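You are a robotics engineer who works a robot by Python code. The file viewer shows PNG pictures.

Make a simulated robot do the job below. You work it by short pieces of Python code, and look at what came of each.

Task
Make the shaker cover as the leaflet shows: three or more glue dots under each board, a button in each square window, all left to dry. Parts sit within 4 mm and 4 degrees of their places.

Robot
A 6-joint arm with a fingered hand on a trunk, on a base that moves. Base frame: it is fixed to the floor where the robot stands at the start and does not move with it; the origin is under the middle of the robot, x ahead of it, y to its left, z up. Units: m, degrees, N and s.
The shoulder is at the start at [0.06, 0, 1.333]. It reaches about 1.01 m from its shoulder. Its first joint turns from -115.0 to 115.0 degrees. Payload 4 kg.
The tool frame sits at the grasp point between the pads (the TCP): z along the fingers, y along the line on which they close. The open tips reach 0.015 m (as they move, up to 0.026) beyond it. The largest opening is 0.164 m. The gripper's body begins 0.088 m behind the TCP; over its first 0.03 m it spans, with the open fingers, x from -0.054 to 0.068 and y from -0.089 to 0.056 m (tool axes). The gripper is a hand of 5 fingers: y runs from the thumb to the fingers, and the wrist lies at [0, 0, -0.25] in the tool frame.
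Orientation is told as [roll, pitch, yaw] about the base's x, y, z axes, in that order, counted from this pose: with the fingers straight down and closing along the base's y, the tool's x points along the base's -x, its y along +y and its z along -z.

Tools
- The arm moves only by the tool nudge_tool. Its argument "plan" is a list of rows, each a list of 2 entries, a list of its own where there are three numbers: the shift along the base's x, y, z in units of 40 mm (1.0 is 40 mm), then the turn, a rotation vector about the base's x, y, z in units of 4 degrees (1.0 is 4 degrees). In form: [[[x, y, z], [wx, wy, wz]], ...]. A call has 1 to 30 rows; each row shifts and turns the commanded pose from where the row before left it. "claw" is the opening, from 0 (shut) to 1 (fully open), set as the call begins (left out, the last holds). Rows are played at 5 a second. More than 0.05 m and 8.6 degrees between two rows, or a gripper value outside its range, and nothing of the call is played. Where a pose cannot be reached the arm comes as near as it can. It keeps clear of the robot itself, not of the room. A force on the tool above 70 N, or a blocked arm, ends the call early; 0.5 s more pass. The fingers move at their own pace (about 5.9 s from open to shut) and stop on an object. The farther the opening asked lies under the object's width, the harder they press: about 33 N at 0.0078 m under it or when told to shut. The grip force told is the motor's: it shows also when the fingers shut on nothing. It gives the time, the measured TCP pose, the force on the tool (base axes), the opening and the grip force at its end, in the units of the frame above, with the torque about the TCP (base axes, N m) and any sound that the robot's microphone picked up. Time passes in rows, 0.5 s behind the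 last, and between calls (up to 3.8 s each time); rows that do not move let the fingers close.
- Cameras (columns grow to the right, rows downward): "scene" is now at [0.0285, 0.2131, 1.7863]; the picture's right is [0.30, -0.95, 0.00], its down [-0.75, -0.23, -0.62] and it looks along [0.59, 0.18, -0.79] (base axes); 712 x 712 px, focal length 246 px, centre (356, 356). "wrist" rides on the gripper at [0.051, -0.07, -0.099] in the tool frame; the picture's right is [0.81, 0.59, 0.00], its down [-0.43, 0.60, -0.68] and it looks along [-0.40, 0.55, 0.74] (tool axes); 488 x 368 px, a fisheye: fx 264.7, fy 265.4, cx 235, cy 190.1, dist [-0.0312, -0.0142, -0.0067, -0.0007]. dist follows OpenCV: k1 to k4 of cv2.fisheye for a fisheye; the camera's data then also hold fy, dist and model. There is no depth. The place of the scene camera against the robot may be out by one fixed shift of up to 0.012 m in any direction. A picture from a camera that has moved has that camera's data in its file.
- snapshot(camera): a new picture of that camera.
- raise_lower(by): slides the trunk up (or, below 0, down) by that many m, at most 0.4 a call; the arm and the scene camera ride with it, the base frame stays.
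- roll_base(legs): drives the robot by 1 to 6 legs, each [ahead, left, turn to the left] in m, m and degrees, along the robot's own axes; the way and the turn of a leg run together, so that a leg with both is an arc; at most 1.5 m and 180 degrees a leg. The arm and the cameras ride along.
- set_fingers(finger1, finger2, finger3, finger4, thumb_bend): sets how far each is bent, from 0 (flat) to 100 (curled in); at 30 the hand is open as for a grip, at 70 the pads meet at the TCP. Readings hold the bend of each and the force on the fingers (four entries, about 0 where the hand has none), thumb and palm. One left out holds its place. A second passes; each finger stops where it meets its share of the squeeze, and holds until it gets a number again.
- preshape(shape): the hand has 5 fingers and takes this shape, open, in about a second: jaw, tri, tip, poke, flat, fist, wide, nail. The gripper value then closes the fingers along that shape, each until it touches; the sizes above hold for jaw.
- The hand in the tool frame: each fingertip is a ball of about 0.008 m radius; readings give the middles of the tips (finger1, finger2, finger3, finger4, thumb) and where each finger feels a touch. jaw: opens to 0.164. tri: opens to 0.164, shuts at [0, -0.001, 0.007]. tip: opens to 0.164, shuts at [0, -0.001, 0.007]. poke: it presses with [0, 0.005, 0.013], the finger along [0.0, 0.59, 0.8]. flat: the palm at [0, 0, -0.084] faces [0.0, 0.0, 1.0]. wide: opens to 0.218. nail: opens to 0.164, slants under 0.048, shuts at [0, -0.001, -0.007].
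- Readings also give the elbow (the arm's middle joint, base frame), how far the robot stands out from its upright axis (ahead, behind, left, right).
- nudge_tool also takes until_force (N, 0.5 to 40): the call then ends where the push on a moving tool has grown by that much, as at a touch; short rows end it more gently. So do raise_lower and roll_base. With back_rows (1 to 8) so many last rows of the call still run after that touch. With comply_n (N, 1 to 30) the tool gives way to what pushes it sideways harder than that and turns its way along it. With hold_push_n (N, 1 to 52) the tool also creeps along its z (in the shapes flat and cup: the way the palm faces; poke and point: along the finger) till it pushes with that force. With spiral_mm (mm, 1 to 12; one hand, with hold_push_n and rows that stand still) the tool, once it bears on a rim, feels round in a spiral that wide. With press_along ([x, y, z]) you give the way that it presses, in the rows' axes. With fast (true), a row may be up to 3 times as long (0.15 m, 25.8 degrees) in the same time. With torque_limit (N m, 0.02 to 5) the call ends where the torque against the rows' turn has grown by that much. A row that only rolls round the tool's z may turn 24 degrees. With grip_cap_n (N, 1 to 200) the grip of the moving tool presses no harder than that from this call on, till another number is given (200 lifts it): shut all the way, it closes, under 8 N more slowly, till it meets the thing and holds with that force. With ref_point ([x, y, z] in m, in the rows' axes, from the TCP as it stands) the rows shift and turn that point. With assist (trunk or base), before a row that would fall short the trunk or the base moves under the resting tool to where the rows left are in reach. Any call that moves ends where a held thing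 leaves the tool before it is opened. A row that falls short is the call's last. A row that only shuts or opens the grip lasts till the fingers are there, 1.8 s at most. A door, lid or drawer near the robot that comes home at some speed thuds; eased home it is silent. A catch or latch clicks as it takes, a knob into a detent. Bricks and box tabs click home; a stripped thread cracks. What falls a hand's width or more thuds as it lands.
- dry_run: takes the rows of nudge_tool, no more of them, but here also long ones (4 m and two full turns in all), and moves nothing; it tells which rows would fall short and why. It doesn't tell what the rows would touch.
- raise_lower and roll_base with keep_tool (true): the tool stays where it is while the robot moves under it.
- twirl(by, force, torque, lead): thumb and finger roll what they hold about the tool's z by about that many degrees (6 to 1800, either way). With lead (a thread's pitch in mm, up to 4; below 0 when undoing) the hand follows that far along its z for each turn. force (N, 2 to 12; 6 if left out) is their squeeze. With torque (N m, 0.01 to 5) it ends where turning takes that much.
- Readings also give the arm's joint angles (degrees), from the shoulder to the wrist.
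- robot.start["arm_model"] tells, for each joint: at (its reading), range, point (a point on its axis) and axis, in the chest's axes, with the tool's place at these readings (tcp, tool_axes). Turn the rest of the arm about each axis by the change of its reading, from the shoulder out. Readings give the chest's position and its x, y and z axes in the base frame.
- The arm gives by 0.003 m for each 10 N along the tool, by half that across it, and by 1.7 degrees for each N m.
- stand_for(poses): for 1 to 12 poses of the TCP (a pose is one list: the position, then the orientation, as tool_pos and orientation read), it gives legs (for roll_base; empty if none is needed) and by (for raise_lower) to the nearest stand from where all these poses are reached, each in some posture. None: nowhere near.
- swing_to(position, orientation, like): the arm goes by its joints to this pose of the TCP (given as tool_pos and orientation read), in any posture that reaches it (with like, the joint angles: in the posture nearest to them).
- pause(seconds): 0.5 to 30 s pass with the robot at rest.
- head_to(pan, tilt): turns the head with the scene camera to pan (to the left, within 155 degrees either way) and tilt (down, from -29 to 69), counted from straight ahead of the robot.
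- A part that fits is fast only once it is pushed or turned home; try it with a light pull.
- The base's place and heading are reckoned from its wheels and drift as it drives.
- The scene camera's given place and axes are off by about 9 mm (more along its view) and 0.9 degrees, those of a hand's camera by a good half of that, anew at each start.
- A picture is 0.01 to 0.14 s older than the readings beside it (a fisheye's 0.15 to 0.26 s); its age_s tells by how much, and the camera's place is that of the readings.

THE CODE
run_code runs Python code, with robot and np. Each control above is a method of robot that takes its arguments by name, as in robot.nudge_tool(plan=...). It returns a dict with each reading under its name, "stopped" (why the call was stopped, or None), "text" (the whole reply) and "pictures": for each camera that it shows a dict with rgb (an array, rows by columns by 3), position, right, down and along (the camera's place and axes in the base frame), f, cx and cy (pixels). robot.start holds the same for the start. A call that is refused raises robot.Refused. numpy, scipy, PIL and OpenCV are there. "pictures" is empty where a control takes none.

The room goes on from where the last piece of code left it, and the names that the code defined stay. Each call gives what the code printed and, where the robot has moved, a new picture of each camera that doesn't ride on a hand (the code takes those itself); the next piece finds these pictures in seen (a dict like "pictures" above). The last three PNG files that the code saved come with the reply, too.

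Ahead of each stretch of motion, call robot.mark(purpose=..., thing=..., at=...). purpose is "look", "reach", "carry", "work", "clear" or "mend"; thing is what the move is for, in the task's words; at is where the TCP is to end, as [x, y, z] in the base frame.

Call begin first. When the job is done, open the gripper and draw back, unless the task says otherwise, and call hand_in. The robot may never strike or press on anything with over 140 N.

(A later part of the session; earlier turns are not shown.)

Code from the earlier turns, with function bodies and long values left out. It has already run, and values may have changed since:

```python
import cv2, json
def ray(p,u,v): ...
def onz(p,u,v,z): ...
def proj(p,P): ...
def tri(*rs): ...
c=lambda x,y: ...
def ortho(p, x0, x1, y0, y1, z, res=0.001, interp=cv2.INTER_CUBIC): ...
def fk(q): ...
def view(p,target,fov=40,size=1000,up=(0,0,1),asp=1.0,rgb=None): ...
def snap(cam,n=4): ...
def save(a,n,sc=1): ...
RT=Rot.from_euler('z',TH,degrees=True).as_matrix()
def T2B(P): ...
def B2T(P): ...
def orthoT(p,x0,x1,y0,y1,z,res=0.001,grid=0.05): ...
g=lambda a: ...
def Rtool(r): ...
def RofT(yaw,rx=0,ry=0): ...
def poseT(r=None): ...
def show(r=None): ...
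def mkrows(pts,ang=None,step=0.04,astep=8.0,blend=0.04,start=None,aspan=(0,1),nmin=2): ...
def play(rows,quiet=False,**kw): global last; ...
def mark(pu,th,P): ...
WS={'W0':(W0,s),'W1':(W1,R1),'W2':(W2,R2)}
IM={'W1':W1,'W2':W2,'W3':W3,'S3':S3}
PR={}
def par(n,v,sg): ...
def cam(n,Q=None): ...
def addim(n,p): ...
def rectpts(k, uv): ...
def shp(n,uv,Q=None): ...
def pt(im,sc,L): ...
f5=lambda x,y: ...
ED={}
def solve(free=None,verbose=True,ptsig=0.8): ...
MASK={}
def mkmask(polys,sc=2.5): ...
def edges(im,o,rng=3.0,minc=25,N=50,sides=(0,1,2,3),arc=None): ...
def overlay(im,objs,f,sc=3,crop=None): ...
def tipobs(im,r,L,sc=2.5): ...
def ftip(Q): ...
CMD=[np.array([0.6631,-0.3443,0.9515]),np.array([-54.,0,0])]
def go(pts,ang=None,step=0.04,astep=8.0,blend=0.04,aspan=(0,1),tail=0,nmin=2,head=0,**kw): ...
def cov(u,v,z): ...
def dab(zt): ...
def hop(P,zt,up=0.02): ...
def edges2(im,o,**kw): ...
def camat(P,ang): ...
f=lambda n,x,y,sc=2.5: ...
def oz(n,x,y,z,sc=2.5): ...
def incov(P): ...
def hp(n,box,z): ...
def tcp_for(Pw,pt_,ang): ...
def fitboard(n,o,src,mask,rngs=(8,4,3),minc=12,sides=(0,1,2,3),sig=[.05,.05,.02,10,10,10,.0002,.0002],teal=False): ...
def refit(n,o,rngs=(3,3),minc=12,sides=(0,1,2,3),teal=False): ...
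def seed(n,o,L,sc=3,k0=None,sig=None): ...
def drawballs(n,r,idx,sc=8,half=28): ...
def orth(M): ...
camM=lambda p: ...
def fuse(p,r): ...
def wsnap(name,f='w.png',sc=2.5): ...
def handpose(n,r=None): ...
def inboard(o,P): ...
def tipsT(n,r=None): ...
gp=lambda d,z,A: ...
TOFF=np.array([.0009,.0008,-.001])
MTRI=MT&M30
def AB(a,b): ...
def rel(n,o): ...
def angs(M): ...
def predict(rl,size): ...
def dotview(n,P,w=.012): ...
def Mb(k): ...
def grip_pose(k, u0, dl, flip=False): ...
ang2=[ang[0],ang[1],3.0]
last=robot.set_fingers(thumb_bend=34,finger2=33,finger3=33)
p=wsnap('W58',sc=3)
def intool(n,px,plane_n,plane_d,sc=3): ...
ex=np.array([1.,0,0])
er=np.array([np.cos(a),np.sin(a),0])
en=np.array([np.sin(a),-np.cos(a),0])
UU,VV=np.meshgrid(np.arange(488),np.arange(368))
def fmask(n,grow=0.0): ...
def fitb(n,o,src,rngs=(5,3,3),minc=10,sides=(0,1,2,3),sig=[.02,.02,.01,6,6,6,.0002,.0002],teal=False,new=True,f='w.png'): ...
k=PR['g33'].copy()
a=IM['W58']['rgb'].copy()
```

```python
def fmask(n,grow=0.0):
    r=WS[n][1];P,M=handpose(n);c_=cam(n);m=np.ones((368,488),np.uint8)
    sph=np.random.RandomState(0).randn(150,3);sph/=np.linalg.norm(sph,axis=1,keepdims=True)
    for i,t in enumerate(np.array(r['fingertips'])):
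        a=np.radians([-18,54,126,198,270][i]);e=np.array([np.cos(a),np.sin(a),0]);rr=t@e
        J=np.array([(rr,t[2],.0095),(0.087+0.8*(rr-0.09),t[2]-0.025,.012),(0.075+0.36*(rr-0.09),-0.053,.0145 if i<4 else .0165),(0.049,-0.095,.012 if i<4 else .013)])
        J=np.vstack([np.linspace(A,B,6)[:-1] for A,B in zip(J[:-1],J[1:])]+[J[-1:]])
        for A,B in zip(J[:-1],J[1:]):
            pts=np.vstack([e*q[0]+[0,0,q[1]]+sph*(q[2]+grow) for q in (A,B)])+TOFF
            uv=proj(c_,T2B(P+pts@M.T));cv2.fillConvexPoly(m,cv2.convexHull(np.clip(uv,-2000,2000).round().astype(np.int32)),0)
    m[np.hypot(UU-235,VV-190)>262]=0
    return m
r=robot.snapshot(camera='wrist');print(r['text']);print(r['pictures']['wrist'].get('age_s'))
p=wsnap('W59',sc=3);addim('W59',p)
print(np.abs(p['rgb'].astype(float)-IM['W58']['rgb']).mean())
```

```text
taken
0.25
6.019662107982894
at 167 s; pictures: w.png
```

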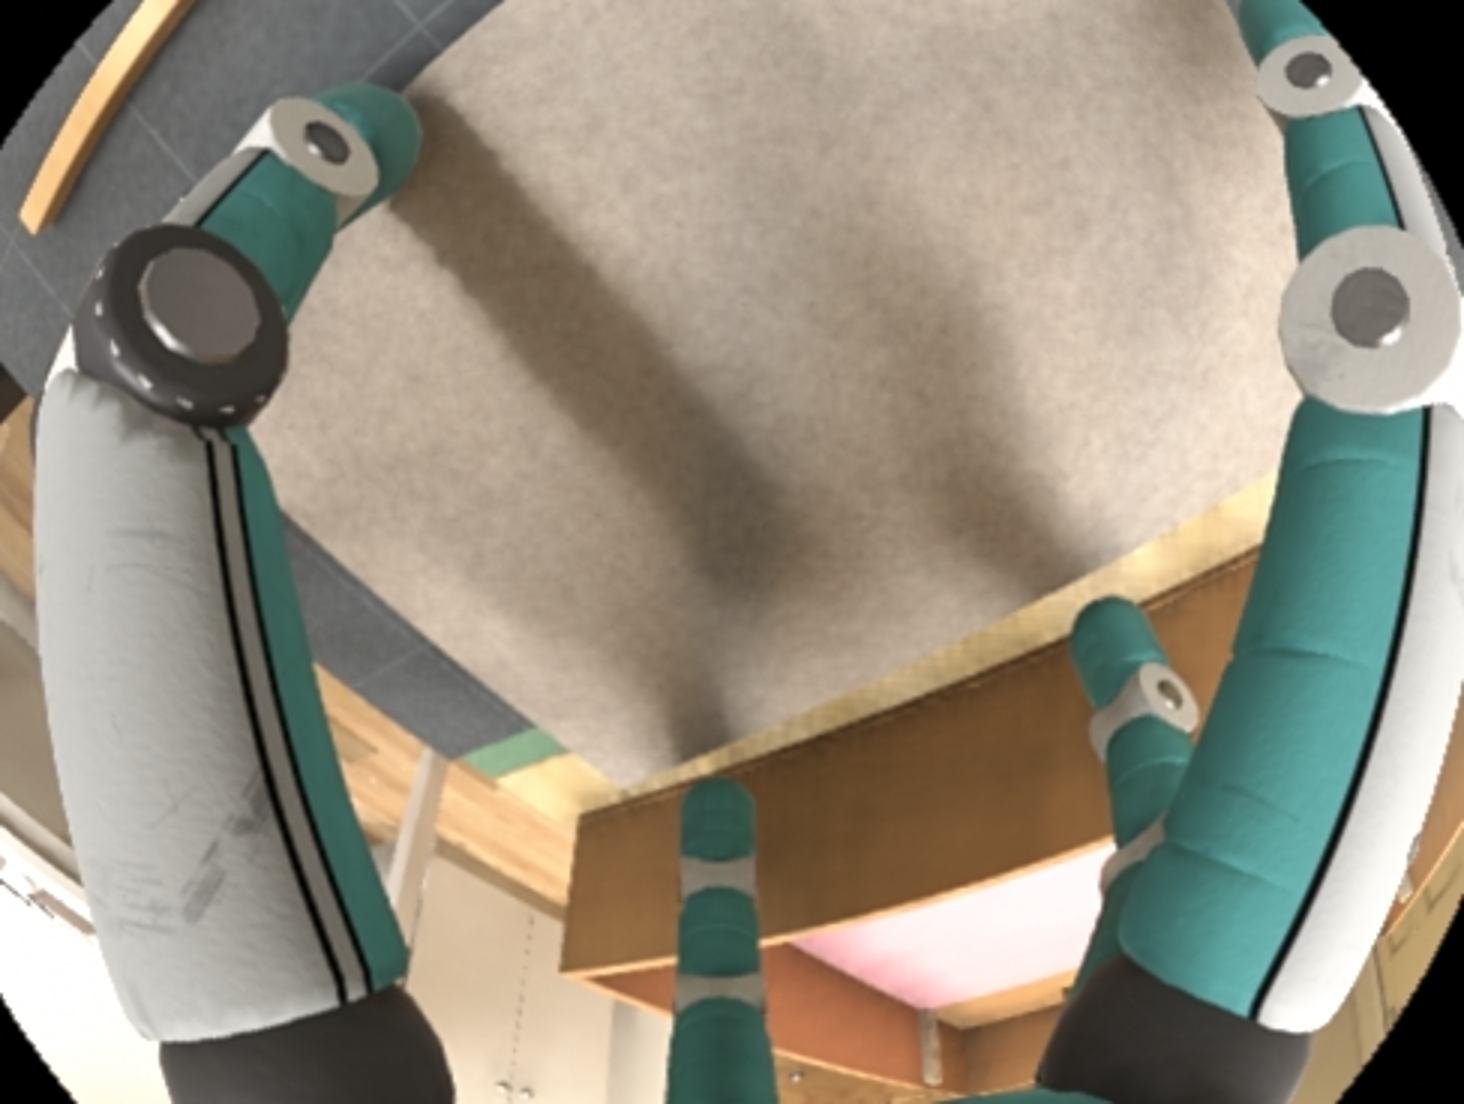

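```python
par('g37',k,[.01,.01,.002,3,4,2,.0002,.0002])
seed('W59','g37',[(1,(500,2)),(1,(415,80)),(2,(290,520)),(2,(450,665)),(2,(565,750)),(3,(640,780)),(3,(850,690)),(3,(1100,568)),(3,(1265,476)),(0,(1232,8))])
fitb('W59','g37',PR['g37'],rngs=(2,2),new=False,sig=[.01,.01,.002,3,4,2,.0002,.0002])
ims=[WS[n][0]['rgb'][90:270,180:300] for n in ['W5','W6','W7','W8','W12','W13','W14','W50','W53']]
save(np.hstack(ims),'m.png',1.6)
```

```text
seed [ 0.5192 -0.377   0.8621  2.0059 -1.5742  3.0142  0.1948  0.1447] [-1.6  2.   1.2 -2.2  0.5 -0.2 -0.2 -0.1 -0.1  0.3]
g37 [ 0.5173 -0.3762  0.8614  3.7425 -2.9444  1.661   0.1948  0.1447] +- [0.0007 0.0003 0.0002 0.3676 0.345  0.3654 0.0002 0.0002]
    W58 g37 72 mean -2.48 sd 3.78
    W59 g37 98 mean -0.05 sd 0.33
[[ 0.4154 -0.3104  0.861 ]
 [ 0.6097 -0.2979  0.8547]
 [ 0.425  -0.4546  0.8681]
 [ 0.6193 -0.4421  0.8618]]
tips in board [[0.0864, 0.0175, 0.0307], [0.0237, -0.0837, 0.0077], [-0.0755, -0.0836, 0.0079], [-0.1342, 0.0211, 0.0281], [-0.0235, 0.0667, 0.0156]]
at 167 s; pictures: w.png, m.png
```

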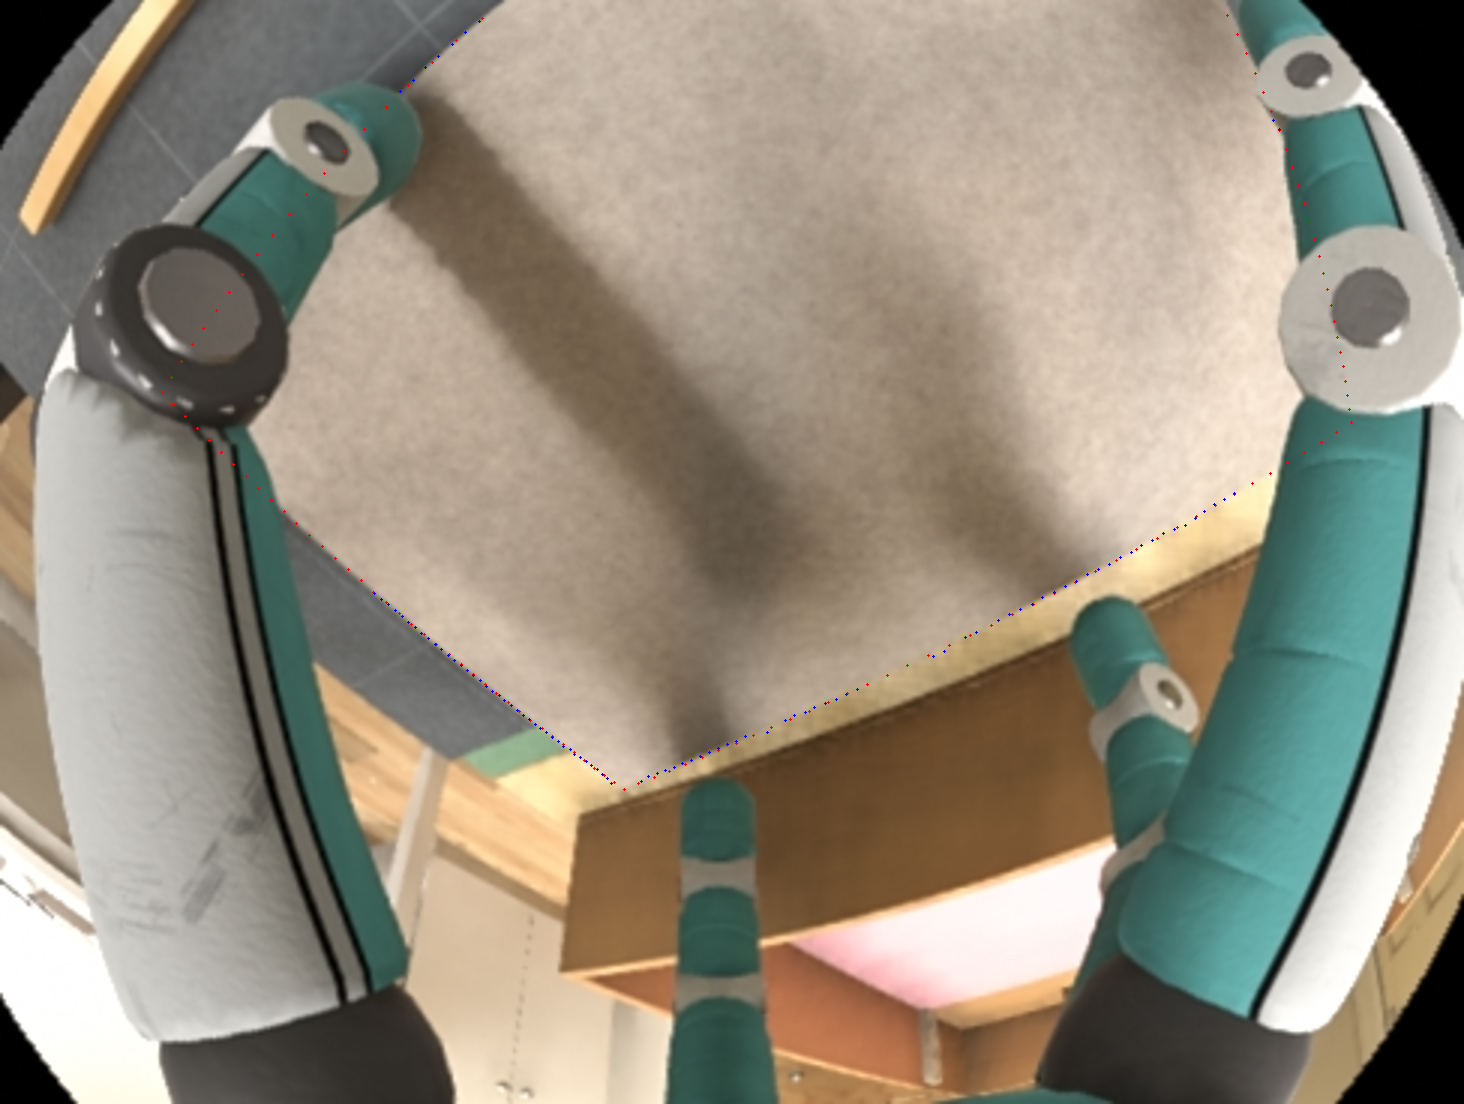

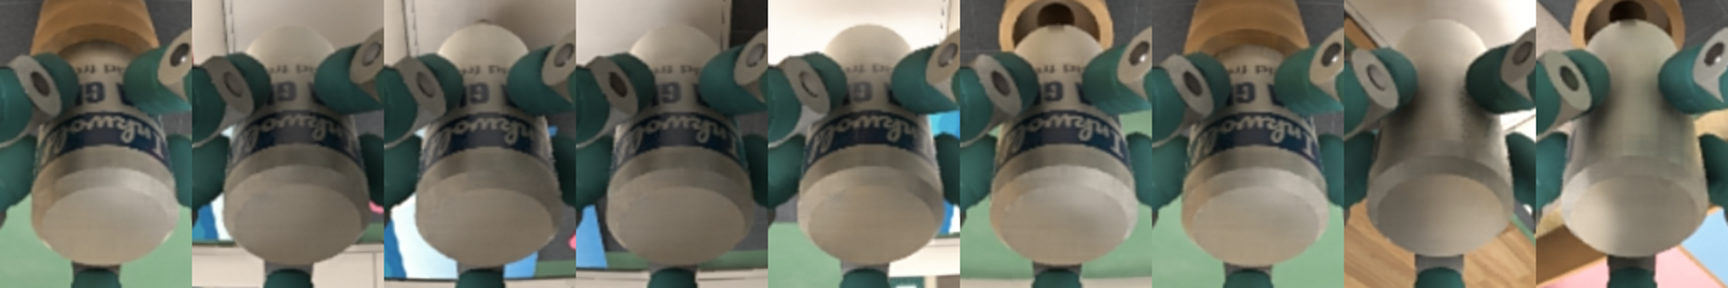

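```python
ED.pop(('W58','g37'))
par('g37',k,[.01,.01,.002,3,4,2,.0002,.0002])
seed('W59','g37',[(1,(500,2)),(1,(415,80)),(2,(290,520)),(2,(450,665)),(2,(565,750)),(3,(640,780)),(3,(850,690)),(3,(1100,568)),(3,(1265,476)),(0,(1232,8))])
fitb('W59','g37',PR['g37'],rngs=(2,2),new=False,sig=[.01,.01,.002,3,4,2,.0002,.0002])
ps=snap('scene');IM['S59']=ps
save(view(cam('S59'),T2B([0.5,-0.37,0.865]),fov=22,size=900),'m.png')
for n in ['W22','W33','W39','W40','W57']:
    r=WS[n][1];print(n,r['finger forces'],r['wrist_force'],[(np.array(t)-np.array(c)).round(4).tolist() if t is not None and t!='-' else None for t,c in zip(r['touch'],r['fingertips'])])
```

```text
seed [ 0.5192 -0.377   0.8621  2.0059 -1.5742  3.0142  0.1948  0.1447] [-1.6  2.   1.2 -2.2  0.5 -0.2 -0.2 -0.1 -0.1  0.3]
g37 [ 0.5172 -0.3763  0.8613  3.5169 -2.7881  1.7031  0.1948  0.1447] +- [0.0007 0.0003 0.0002 0.3891 0.3459 0.3812 0.0002 0.0002]
    W59 g37 95 mean 0.01 sd 0.15
[[ 0.4155 -0.3101  0.8611]
 [ 0.6099 -0.2983  0.8548]
 [ 0.4245 -0.4543  0.8679]
 [ 0.6189 -0.4425  0.8615]]
tips in board [[0.0865, 0.0179, 0.0308], [0.0241, -0.0836, 0.008], [-0.0751, -0.0838, 0.0081], [-0.1341, 0.0207, 0.0281], [-0.0237, 0.0666, 0.0155]]
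W22 [0.6, 2.1, 0.9, 0.0, 2.2, 0.0] [0.0, -1.0, 2.8] [[0.0003, 0.0004, 0.0076], [-0.0009, -0.0058, -0.0008], [-0.0004, -0.0052, 0.0016], None, [0.0044, -0.0047, 0.0059]]
W33 [2.8, 0.9, 1.1, 0.1, 1.8, 0.0] [1.3, -3.1, 2.4] [[-0.0007, -0.0002, 0.0051], [-0.0008, -0.0071, 0.003], [-0.0004, -0.0069, -0.0018], None, [0.0054, -0.0065, 0.0047]]
W39 [1.2, 2.3, 1.8, 0.1, 2.4, 0.0] [1.0, -1.1, 3.0] [[0.0001, -0.0006, 0.0074], [0.0003, -0.0044, 0.0029], [0.0012, -0.0076, -0.0034], None, [-0.0013, 0.0058, -0.0005]]
W40 [1.0, 3.0, 2.5, 1.2, 5.2, 0.1] [0.6, -1.0, 0.7] [[0.0004, -0.0004, 0.0069], [-0.0005, -0.0061, 0.001], [0.001, -0.0056, -0.0028], [0.0057, 0.0007, 0.0022], [-0.0002, 0.0067, -0.0003]]
W57 [0.0, 2.7, 0.9, 0.0, 3.8, 0.0] [-0.4, 0.5, 0.6] [None, [0.0008, -0.0062, -0.0018], [-0.0005, -0.0076, -0.0008], None, [0.0008, 0.0066, 0.0012]]
at 167 s; pictures: w.png, m.png
```

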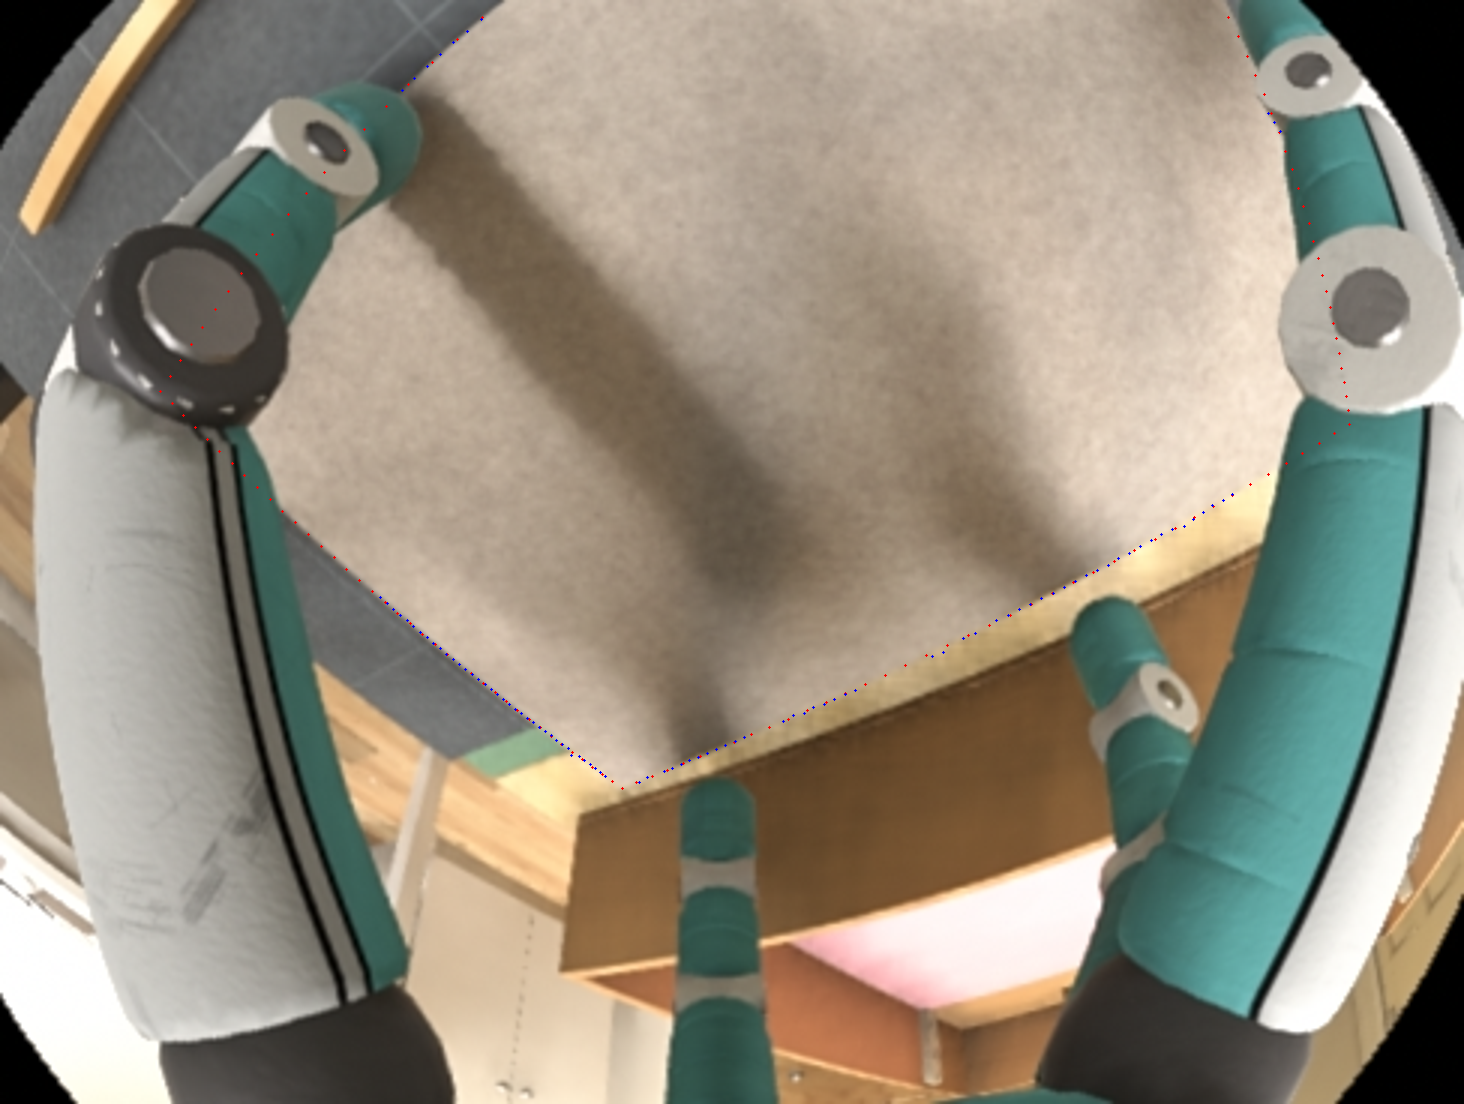

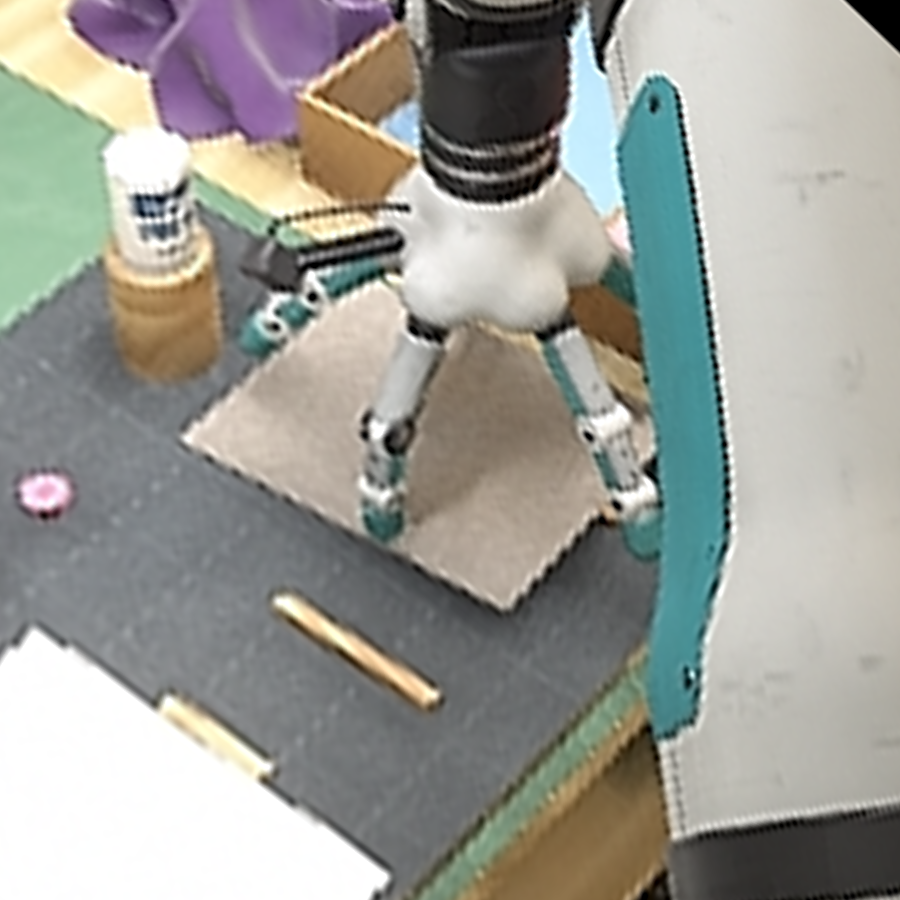

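```python
for n,(p,r) in WS.items():
    if 48<r['clock']<125:
        P_,a_=poseT(r)
        print(n,r['clock'],P_.round(4),a_.round(1),'F_T',(RT.T@np.array(r['wrist_force'])).round(1),'mean',None if 'mean force' not in r else (RT.T@np.array(r['mean force'])).round(2),r['finger forces'][:5],(r['stopped'] or '')[:50])
print(last.keys())
```

```text
W15 48.4 [ 0.471  -0.3528  0.9299] [-180.    -0.1    0.1] F_T [ 1.2  0.8 -1. ] mean [0.11 0.24 0.02] [0.0, 0.1, 0.1, 0.0, 0.1] 
W16 49.9 [ 0.4732 -0.3598  0.8804] [-180.1    1.8    0.1] F_T [ 0.1 -0.2 -0.9] mean None [0.1, 0.0, 0.0, 0.0, 0.0] 
W17 50.4 [ 0.4733 -0.3597  0.8806] [-180.1    1.8   -0. ] F_T [ 0.3  0.2 -0.2] mean [-0.39 -0.21 -0.53] [0.1, 0.1, 0.1, 0.0, 0.0] 
W18 53.5 [ 0.4987 -0.3518  0.8738] [-177.1    1.9    0.4] F_T [-0.4  0.3  0.5] mean [ 0.09 -0.2   0.15] [0.0, 0.1, 0.0, 0.0, 0.1] 
W19 55.2 [ 0.4978 -0.3502  0.8729] [-176.9    0.2    3.4] F_T [-0.6 -0.3  0.2] mean [ 0.2  -0.67  0.21] [0.0, 0.2, 0.1, 0.0, 0.1] 
W20 58.1 [ 0.5252 -0.3479  0.87  ] [-177.4   -0.6    2.6] F_T [-0.4 -0.9  0.5] mean None [0.1, 0.2, 0.1, 0.0, 0.0] 
W21 60.3 [ 0.5259 -0.3469  0.8712] [-177.4   -0.6    2.6] F_T [-0.8  0.3  1.3] mean [ 0.29 -0.05  0.03] [0.1, 0.1, 0.2, 0.0, 0.0] 
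W22 62.7 [ 0.5271 -0.3474  0.8699] [-177.6   -0.3    2.6] F_T [-0.3 -1.   2.8] mean [-0.07 -0.53  1.14] [0.6, 2.1, 0.9, 0.0, 2.2] 
W23 64.7 [ 0.5279 -0.3668  0.872 ] [-177.1    0.4    2.1] F_T [0.  0.4 2.5] mean None [1.5, 0.1, 0.0, 0.0, 1.3] stopped in row 6: the held thing left the tool; th
W24 70.1 [ 0.5282 -0.3384  0.8671] [-178.7   -0.9   -0. ] F_T [-1.  -0.7  1. ] mean [-0.43 -0.42  1.9 ] [0.1, 0.1, 0.1, 0.0, 1.6] 
W25 73.7 [ 0.5279 -0.3655  0.8669] [-177.8   -1.2   -0.1] F_T [-3.   1.7  1. ] mean [-3.35  2.78  1.44] [3.6, 0.1, 0.0, 0.0, 0.0] 
W26 77.2 [ 0.5087 -0.36    0.8707] [-174.4   -0.9    2.7] F_T [-0.   0.2 -0.4] mean None [0.1, 0.0, 0.1, 0.1, 0.1] 
W27 79.1 [ 0.5093 -0.3597  0.8709] [-173.8   -0.7    2.8] F_T [ 0.2 -0.4  0.2] mean [ 0.17 -1.48 -0.65] [0.0, 0.0, 0.0, 0.0, 0.0] 
W28 80.1 [ 0.5091 -0.3593  0.8724] [-173.8   -0.4    2.7] F_T [1.6 0.5 1.1] mean [-0.    0.18  0.5 ] [1.6, 0.0, 0.0, 0.1, 0.0] 
W29 81.8 [ 0.5107 -0.358   0.8695] [-173.7   -0.4    2.3] F_T [ 0.4 -0.3  3.7] mean [-0.   -0.2   4.32] [3.9, 0.0, 0.0, 0.0, 0.1] 
W30 82.9 [ 0.51   -0.358   0.8709] [-173.8    0.4    2.7] F_T [-1.1  0.2  5.5] mean [0.14 0.65 5.24] [1.5, 0.1, 0.3, 0.0, 4.4] 
W31 84.1 [ 0.5101 -0.3595  0.8701] [-173.8    0.6    2.5] F_T [0.6 0.2 1.5] mean None [1.3, 0.1, 0.0, 0.1, 0.4] stopped in row 2: the held thing left the tool; th
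W32 86.0 [ 0.5099 -0.3577  0.8697] [-174.   -0.    2.] F_T [ 1.4 -2.1  1.3] mean [ 0.57 -1.28  2.98] [2.8, 0.1, 0.0, 0.0, 2.3] 
W33 87.2 [ 0.5102 -0.3593  0.869 ] [-173.9   -0.3    2. ] F_T [ 0.4 -3.3  2.4] mean [ 0.96 -2.76  2.6 ] [2.8, 0.9, 1.1, 0.1, 1.8] 
W34 89.6 [ 0.5117 -0.3625  0.87  ] [-173.8   -0.2    1.9] F_T [ 1.7 -2.   2. ] mean [ 0.78 -0.58  1.72] [1.3, 1.1, 0.0, 0.1, 0.1] 
W35 91.1 [ 0.5114 -0.3621  0.8694] [-173.7   -0.2    2.1] F_T [-0.1 -0.3  0.6] mean [-0.42  0.31  1.13] [0.0, 0.3, 0.0, 0.0, 0.0] 
W36 92.3 [ 0.5114 -0.3623  0.8695] [-173.7   -0.2    2.1] F_T [-0.2 -0.4  0.2] mean [0.   0.12 0.1 ] [0.0, 0.2, 0.0, 0.0, 0.0] 
W37 93.9 [ 0.5223 -0.3553  0.8683] [-175.2   -0.7    2.1] F_T [ 0.2 -0.3  0. ] mean [ 0.11 -0.22  0.43] [0.0, 0.2, 0.1, 0.0, 0.0] 
W38 96.3 [ 0.5224 -0.3553  0.8686] [-175.2   -0.6    2.2] F_T [0.6 0.3 0.5] mean None [1.0, 0.1, 0.0, 0.1, 0.0] 
W39 98.1 [ 0.5226 -0.3554  0.8686] [-175.2   -0.6    1.9] F_T [ 0.7 -1.3  3. ] mean [ 0.81 -0.52  3.05] [1.2, 2.3, 1.8, 0.1, 2.4] 
W40 99.6 [ 0.5219 -0.3548  0.8686] [-175.2   -0.7    1.9] F_T [ 0.3 -1.1  0.7] mean [ 0.46 -0.07  1.6 ] [1.0, 3.0, 2.5, 1.2, 5.2] 
W41 102.4 [ 0.5034 -0.3438  0.9013] [-176.2   -0.5    0.4] F_T [0.4 0.4 0. ] mean None [0.0, 0.0, 0.0, 0.0, 0.0] stopped in row 8: the held thing left the tool; th
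W42 109.0 [ 0.5232 -0.3678  0.8841] [-180.7  -10.7   -0.4] F_T [-0.7  0.1  2.4] mean None [0.0, 0.0, 0.1, 0.0, 2.3] 
W43 113.4 [ 0.5123 -0.3447  0.8701] [-181.3   -0.7    0.3] F_T [-0.7 -0.1  0.2] mean None [0.1, 0.1, 0.1, 0.0, 0.1] 
W44 116.5 [ 0.5151 -0.3435  0.8677] [-181.3    0.1    0.1] F_T [ 0.1 -0.3  0.8] mean [-0.24 -0.05  0.25] [0.3, 0.1, 0.1, 0.0, 0.0] 
W45 118.8 [ 0.5144 -0.3431  0.8678] [-181.4   -0.2    0.6] F_T [0.1 0.1 2. ] mean [ 0.22 -0.44  2.66] [2.1, 0.2, 0.4, 0.0, 0.1] 
W46 119.6 [ 0.5146 -0.3469  0.8679] [-181.3    0.     0.8] F_T [-0.4  1.3  1.4] mean None [1.3, 0.0, 0.0, 0.0, 0.3] stopped in row 3: the held thing left the tool; th
W47 122.3 [ 0.5189 -0.3942  0.8686] [-181.1    0.1    0.5] F_T [-0.3  1.1  2. ] mean None [2.3, 0.0, 0.1, 0.1, 0.5] 
W48 124.0 [ 0.5188 -0.3923  0.8778] [-180.5   -0.    -0.2] F_T [ 0.5  0.1 -0.6] mean None [0.0, 0.0, 0.0, 0.0, 0.1] 
dict_keys(['stopped', 'text', 'clock', 'tool_pos', 'orientation', 'wrist_force', 'wrist_torque', 'opening', 'gripper_force', 'shape', 'bend', 'finger forces', 'fingertips', 'joint angles', 'elbow', "joints allow a turn about the tool's z of", 'trunk travel left (down, up)', 'robot x, y, heading', 'stands out', 'chest position', 'chest axes', 'head pan, tilt', 'stopped in row 5', 'pictures'])
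at 167 s; pictures: none, as the robot has not moved
```

```python
print(list(IM.keys()))
for n in IM:
    if n[0]=='W' and n in WS: print(n,poseT(WS[n][1])[0].round(3),poseT(WS[n][1])[1].round(0)) if int(n[1:])<15 or 48<int(n[1:])<54 else None
save(np.vstack([np.hstack([IM['W2']['rgb'],IM['W6']['rgb']]),np.hstack([IM['W9']['rgb'],IM['W50']['rgb']])]),'m.png',1.7)
for n,L in [('W53',[(600,416),(408,405)])]:
    addim(n,WS[n][0]);print(n,WS[n][1]['fingertips'][4],[intool(n,q,ex,dd).round(4) for q,dd in zip(L,(0.0105,0.0135))])
print([intool('W59',q,ex,dd).round(4) for q,dd in zip([(327,143),(199,307)],(0.0105,0.0135))])
```

```text
['W1', 'W2', 'W3', 'S3', 'W4', 'S6', 'W6', 'S7', 'W7', 'W9', 'W10', 'W11', 'W8', 'W12', 'W5', 'W13', 'W15', 'W16', 'S16', 'W17', 'W18', 'W19', 'Wt', 'W20', 'W21', 'W22', 'S22', 'W23', 'W24', 'W25', 'S25', 'W26', 'W28', 'W29', 'W30', 'W31', 'W32', 'W33', 'W34', 'W35', 'W36', 'W37', 'W38', 'W39', 'W40', 'W41', 'W42', 'W43', 'W44', 'W45', 'W46', 'W47', 'W48', 'W49', 'W50', 'W51', 'W52', 'W54', 'W55', 'W56', 'W57', 'W58', 'W59', 'S59']
W1 [ 0.495 -0.122  1.162] [ 0. -0.  0.]
W2 [ 0.494 -0.122  1.052] [-0. -0.  0.]
W3 [ 0.519 -0.31   1.03 ] [-54.  -0.   0.]
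W4 [ 0.659 -0.344  0.966] [-54.   0.  -0.]
W6 [0.538 0.062 0.981] [-54.   0.  -0.]
W7 [0.539 0.062 0.941] [-54.   0.  -0.]
W8 [0.537 0.155 0.952] [-54.   0.  -0.]
W12 [ 0.498 -0.081  1.019] [-54.  -0.  -0.]
W5 [ 0.663 -0.344  0.951] [-54.   0.   0.]
W13 [ 0.661 -0.344  1.   ] [-54.  -0.  -0.]
W49 [ 0.664 -0.345  0.953] [-180.   -0.   -0.]
W50 [0.403 0.103 0.953] [-180.   -0.   -0.]
W53 [0.0005, -0.0261, 0.0057] [array([ 0.0105, -0.0383, -0.0167]), array([ 0.0135, -0.0594, -0.0454])]
[array([ 0.0105, -0.0825, -0.0187]), array([ 0.0135, -0.076 , -0.0539])]
at 167 s; pictures: m.png
```

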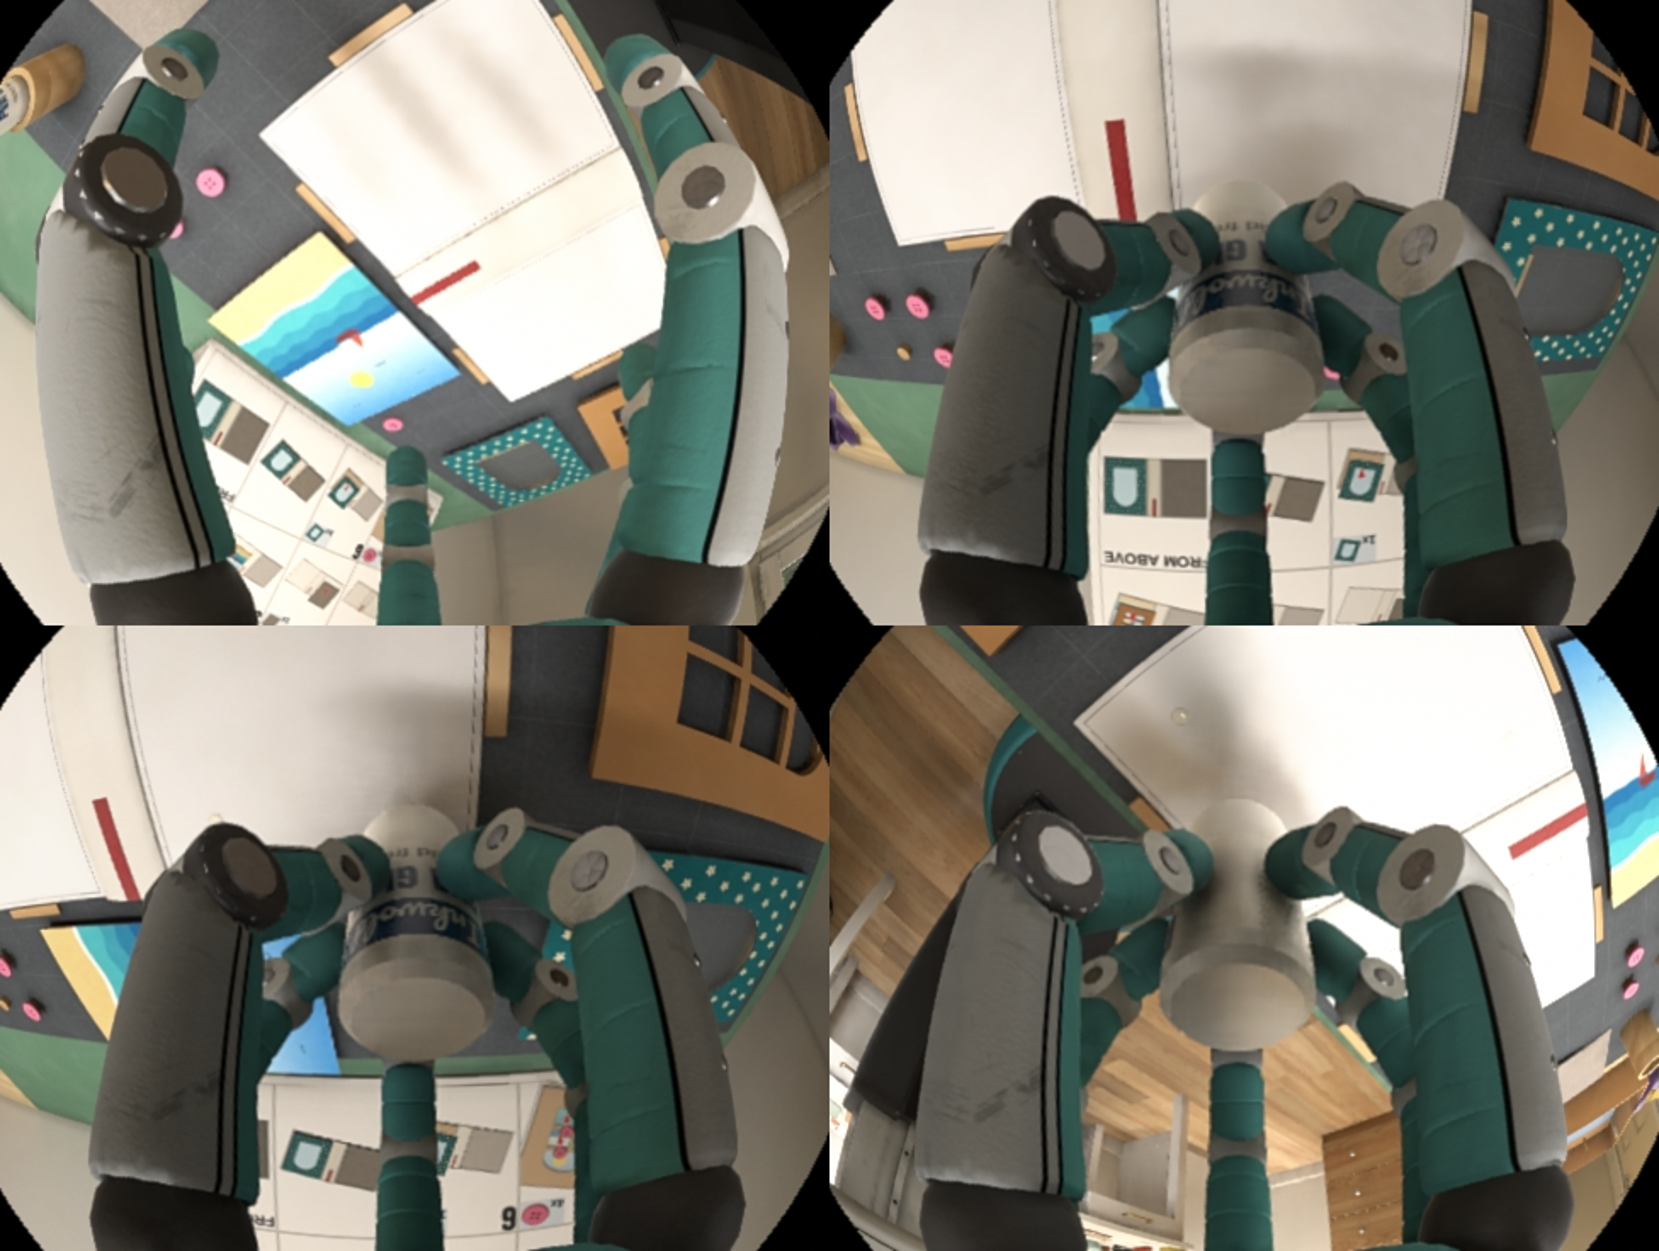

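```python
GM=np.array([0.0009,-0.0068,0.006])   # board centre line / ball-centre level in the tool frame
kk=np.array([0.5175,-0.3763,0.8623,3.4,0,4.2])
ang=[kk[3]-180,0.0,3.4]
c=kk[:3]+Mb(kk)@np.array([-0.012,0,0]);c[2]=0.8611
P=tcp_for(c,GM,ang);print(P)
mark('mend','grey board',P)
last=robot.set_fingers(finger1=19,finger2=27,finger3=27,thumb_bend=29);show()
r=go([P+[0,0,0.013],P],ang=ang,step=0.008,blend=0.006,aspan=(0,0.6),tail=1)
fitb('W60','g38',np.r_[kk,.1948,.1447],rngs=(4,2,2),sig=[.005,.005,.002,2,3,2,.0002,.0002])
print(tipsT('W60').round(4))
```

```text
[ 0.50541487 -0.38385308  0.8671188 ]
t 167.8 P [ 0.4927 -0.3916  0.8804] ang [-177.2    0.1    1.6] F [0.7, -0.5, 1.1] M [-0.01, -0.03, -0.04] open 0.0979 gf 0.1 ff [0.0, 0.0, 0.1, 0.0, 0.0, 0.1] bend [19.0, 31.0, 32.0, 9.0, 32.0] stop None
   ['mean force: [-0.15, -0.03, 0.0]']
t 169.3 P [ 0.5068 -0.3835  0.8677] ang [-176.7    0.2    3.5] F [-0.9, -0.2, 0.7] M [0.03, -0.01, -0.01] open 0.1008 gf 0.6 ff [0.0, 0.0, 0.0, 0.0, 0.0, 0.0] bend [19.0, 27.0, 27.0, 9.0, 28.0] stop None
   ["joints allow a turn about the tool's z of: [120.0, -220.0]"]
g38 [ 0.5202 -0.377   0.8623  2.7803 -0.2339  4.2257  0.1948  0.1447] +- [0.0005 0.0001 0.0002 0.2295 0.2298 0.2031 0.0002 0.0002]
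    W60 g38 87 mean 0.01 sd 0.18
[[ 0.4196 -0.3094  0.8695]
 [ 0.6137 -0.3     0.8551]
 [ 0.4267 -0.4539  0.8695]
 [ 0.6207 -0.4445  0.8552]]
tips in board [[0.0849, 0.0249, 0.0069], [0.0416, -0.0837, 0.001], [-0.0689, -0.0848, -0.0011], [-0.1243, 0.0273, 0.0127], [-0.0143, 0.0844, 0.0021]]
[[ 0.604  -0.348   0.8629]
 [ 0.5657 -0.4585  0.8602]
 [ 0.4556 -0.465   0.8663]
 [ 0.3959 -0.3556  0.8841]
 [ 0.502  -0.2934  0.8654]]
at 169 s; pictures: scene, w.png
```

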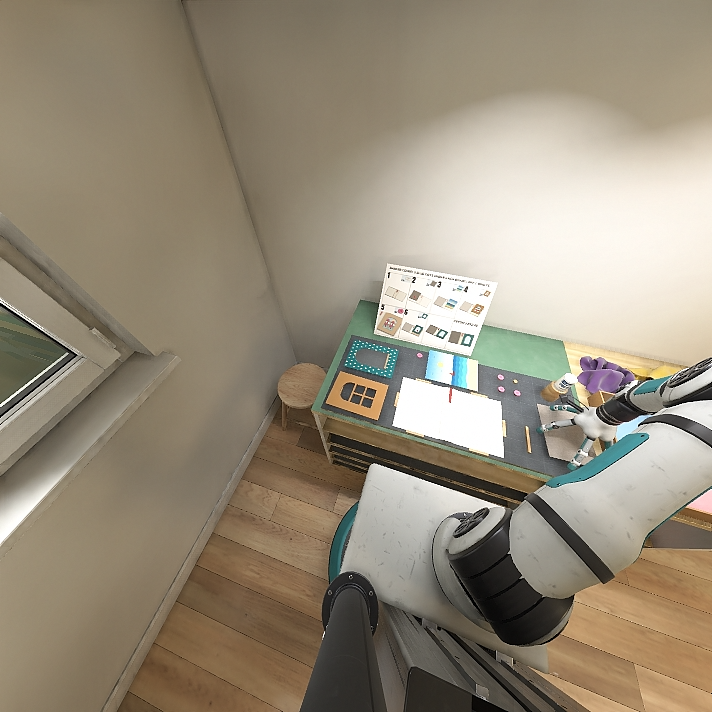

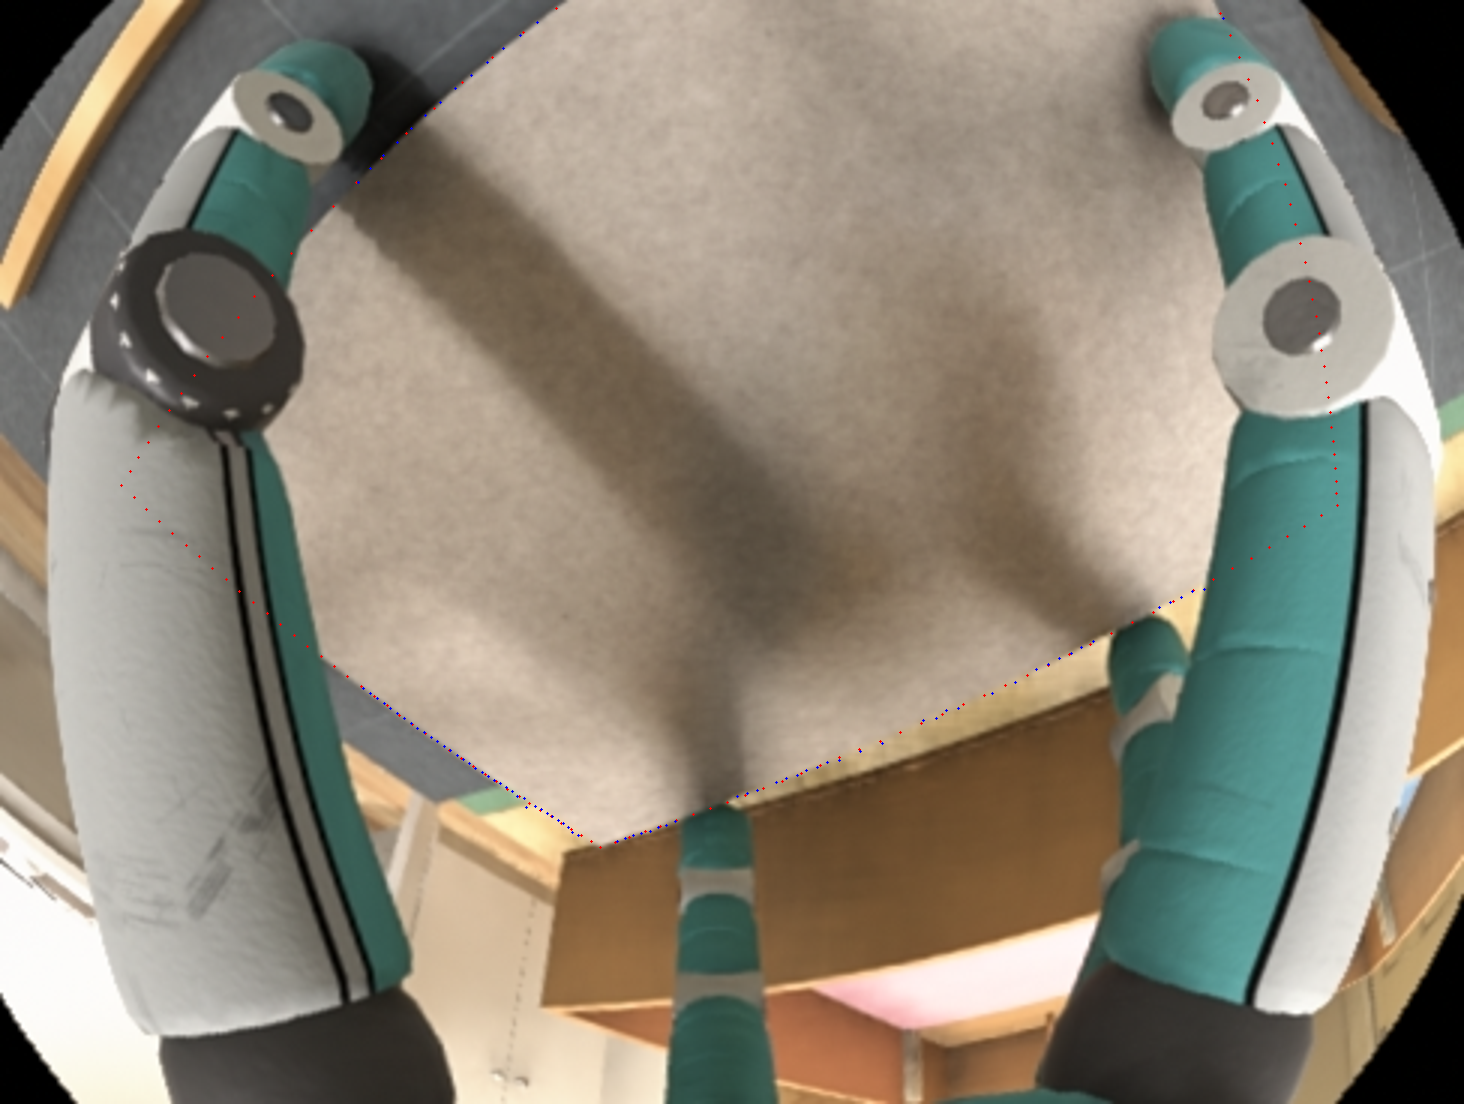

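```python
def tch(r=None):
    r=r or last
    if 'touch' in r: print('touch-tip',[(np.array(t)-np.array(c)).round(4).tolist() if t is not None and t!='-' else None for t,c in zip(r['touch'],r['fingertips'])]);print('tips',r['fingertips'])
last=robot.set_fingers(finger1=3,finger2=32,finger3=32,thumb_bend=35);show();tch()
P2=np.array([P[0]+0.0005,P[1],0.8624]);ang2=[-177.0,0.4,0.0]
r=go([P2],ang=ang2,nmin=3,head=1);tch()
fitb('W61','g39',np.r_[0.52,-0.377,0.8632,2.8,0,0.5,.1948,.1447],rngs=(4,2,2),sig=[.005,.005,.002,2,3,2,.0002,.0002])
print(tipsT('W61').round(4))
```

```text
t 170.6 P [ 0.5066 -0.3837  0.8675] ang [-176.7    0.2    3.5] F [-0.1, -0.6, -0.2] M [-0.01, -0.01, -0.03] open 0.1084 gf 0.4 ff [0.1, 0.4, 0.1, 0.0, 0.3, 0.0] bend [9.0, 31.0, 32.0, 9.0, 32.0] stop None
   ['mean force: [-0.03, 0.02, -0.1]', 'touch: [-, [0.0514, 0.0636, 0.0053], -, -, [0.0002, -0.0817, 0.0071]]']
touch-tip [None, [0.0007, -0.008, -0.0005], None, None, [0.0001, 0.009, 0.003]]
tips [[0.11, -0.0347, -0.0089], [0.0507, 0.0716, 0.0058], [-0.0502, 0.0701, 0.007], [-0.11, -0.0362, -0.0086], [0.0001, -0.0907, 0.0041]]
t 171.7 P [ 0.5047 -0.3841  0.865 ] ang [-177.2    0.3    0.3] F [-0.5, 0.1, 3.8] M [0.04, 0.02, 0.01] open 0.1084 gf 4.3 ff [0.0, 2.4, 1.9, 0.0, 5.3, 0.0] bend [6.0, 32.0, 32.0, 9.0, 32.0] stop None
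   ['touch: [-, [0.0505, 0.0628, 0.0016], [-0.0515, 0.0634, -0.0024], -, [0.0002, -0.082, 0.0072]]', "joints allow a turn about the tool's z of: [120.0, -210.0]"]
touch-tip [None, [-0.0006, -0.0067, -0.0048], [-0.0005, -0.0064, -0.0094], None, [0.0008, 0.0048, 0.0018]]
tips [[0.1115, -0.0357, -0.0102], [0.0511, 0.0695, 0.0064], [-0.051, 0.0698, 0.007], [-0.11, -0.0362, -0.0086], [-0.0006, -0.0868, 0.0054]]
g39 [ 0.5227 -0.3721  0.8642  2.1042 -1.6907  2.3032  0.1948  0.1447] +- [0.0007 0.0002 0.0003 0.3118 0.2967 0.2566 0.0002 0.0002]
    W61 g39 78 mean -0.02 sd 0.17
[[ 0.4227 -0.3033  0.8662]
 [ 0.6172 -0.2963  0.8582]
 [ 0.4281 -0.4479  0.8703]
 [ 0.6226 -0.4408  0.8623]]
tips in board [[0.0937, 0.024, 0.0159], [0.0353, -0.0813, -0.0064], [-0.0667, -0.0828, -0.0108], [-0.1276, 0.0219, 0.0061], [-0.0185, 0.0742, -0.0021]]
[[ 0.6159 -0.3443  0.8756]
 [ 0.5607 -0.4522  0.8587]
 [ 0.4588 -0.4576  0.8585]
 [ 0.3947 -0.3547  0.875 ]
 [ 0.5014 -0.2987  0.8608]]
at 172 s; pictures: scene, w.png
```

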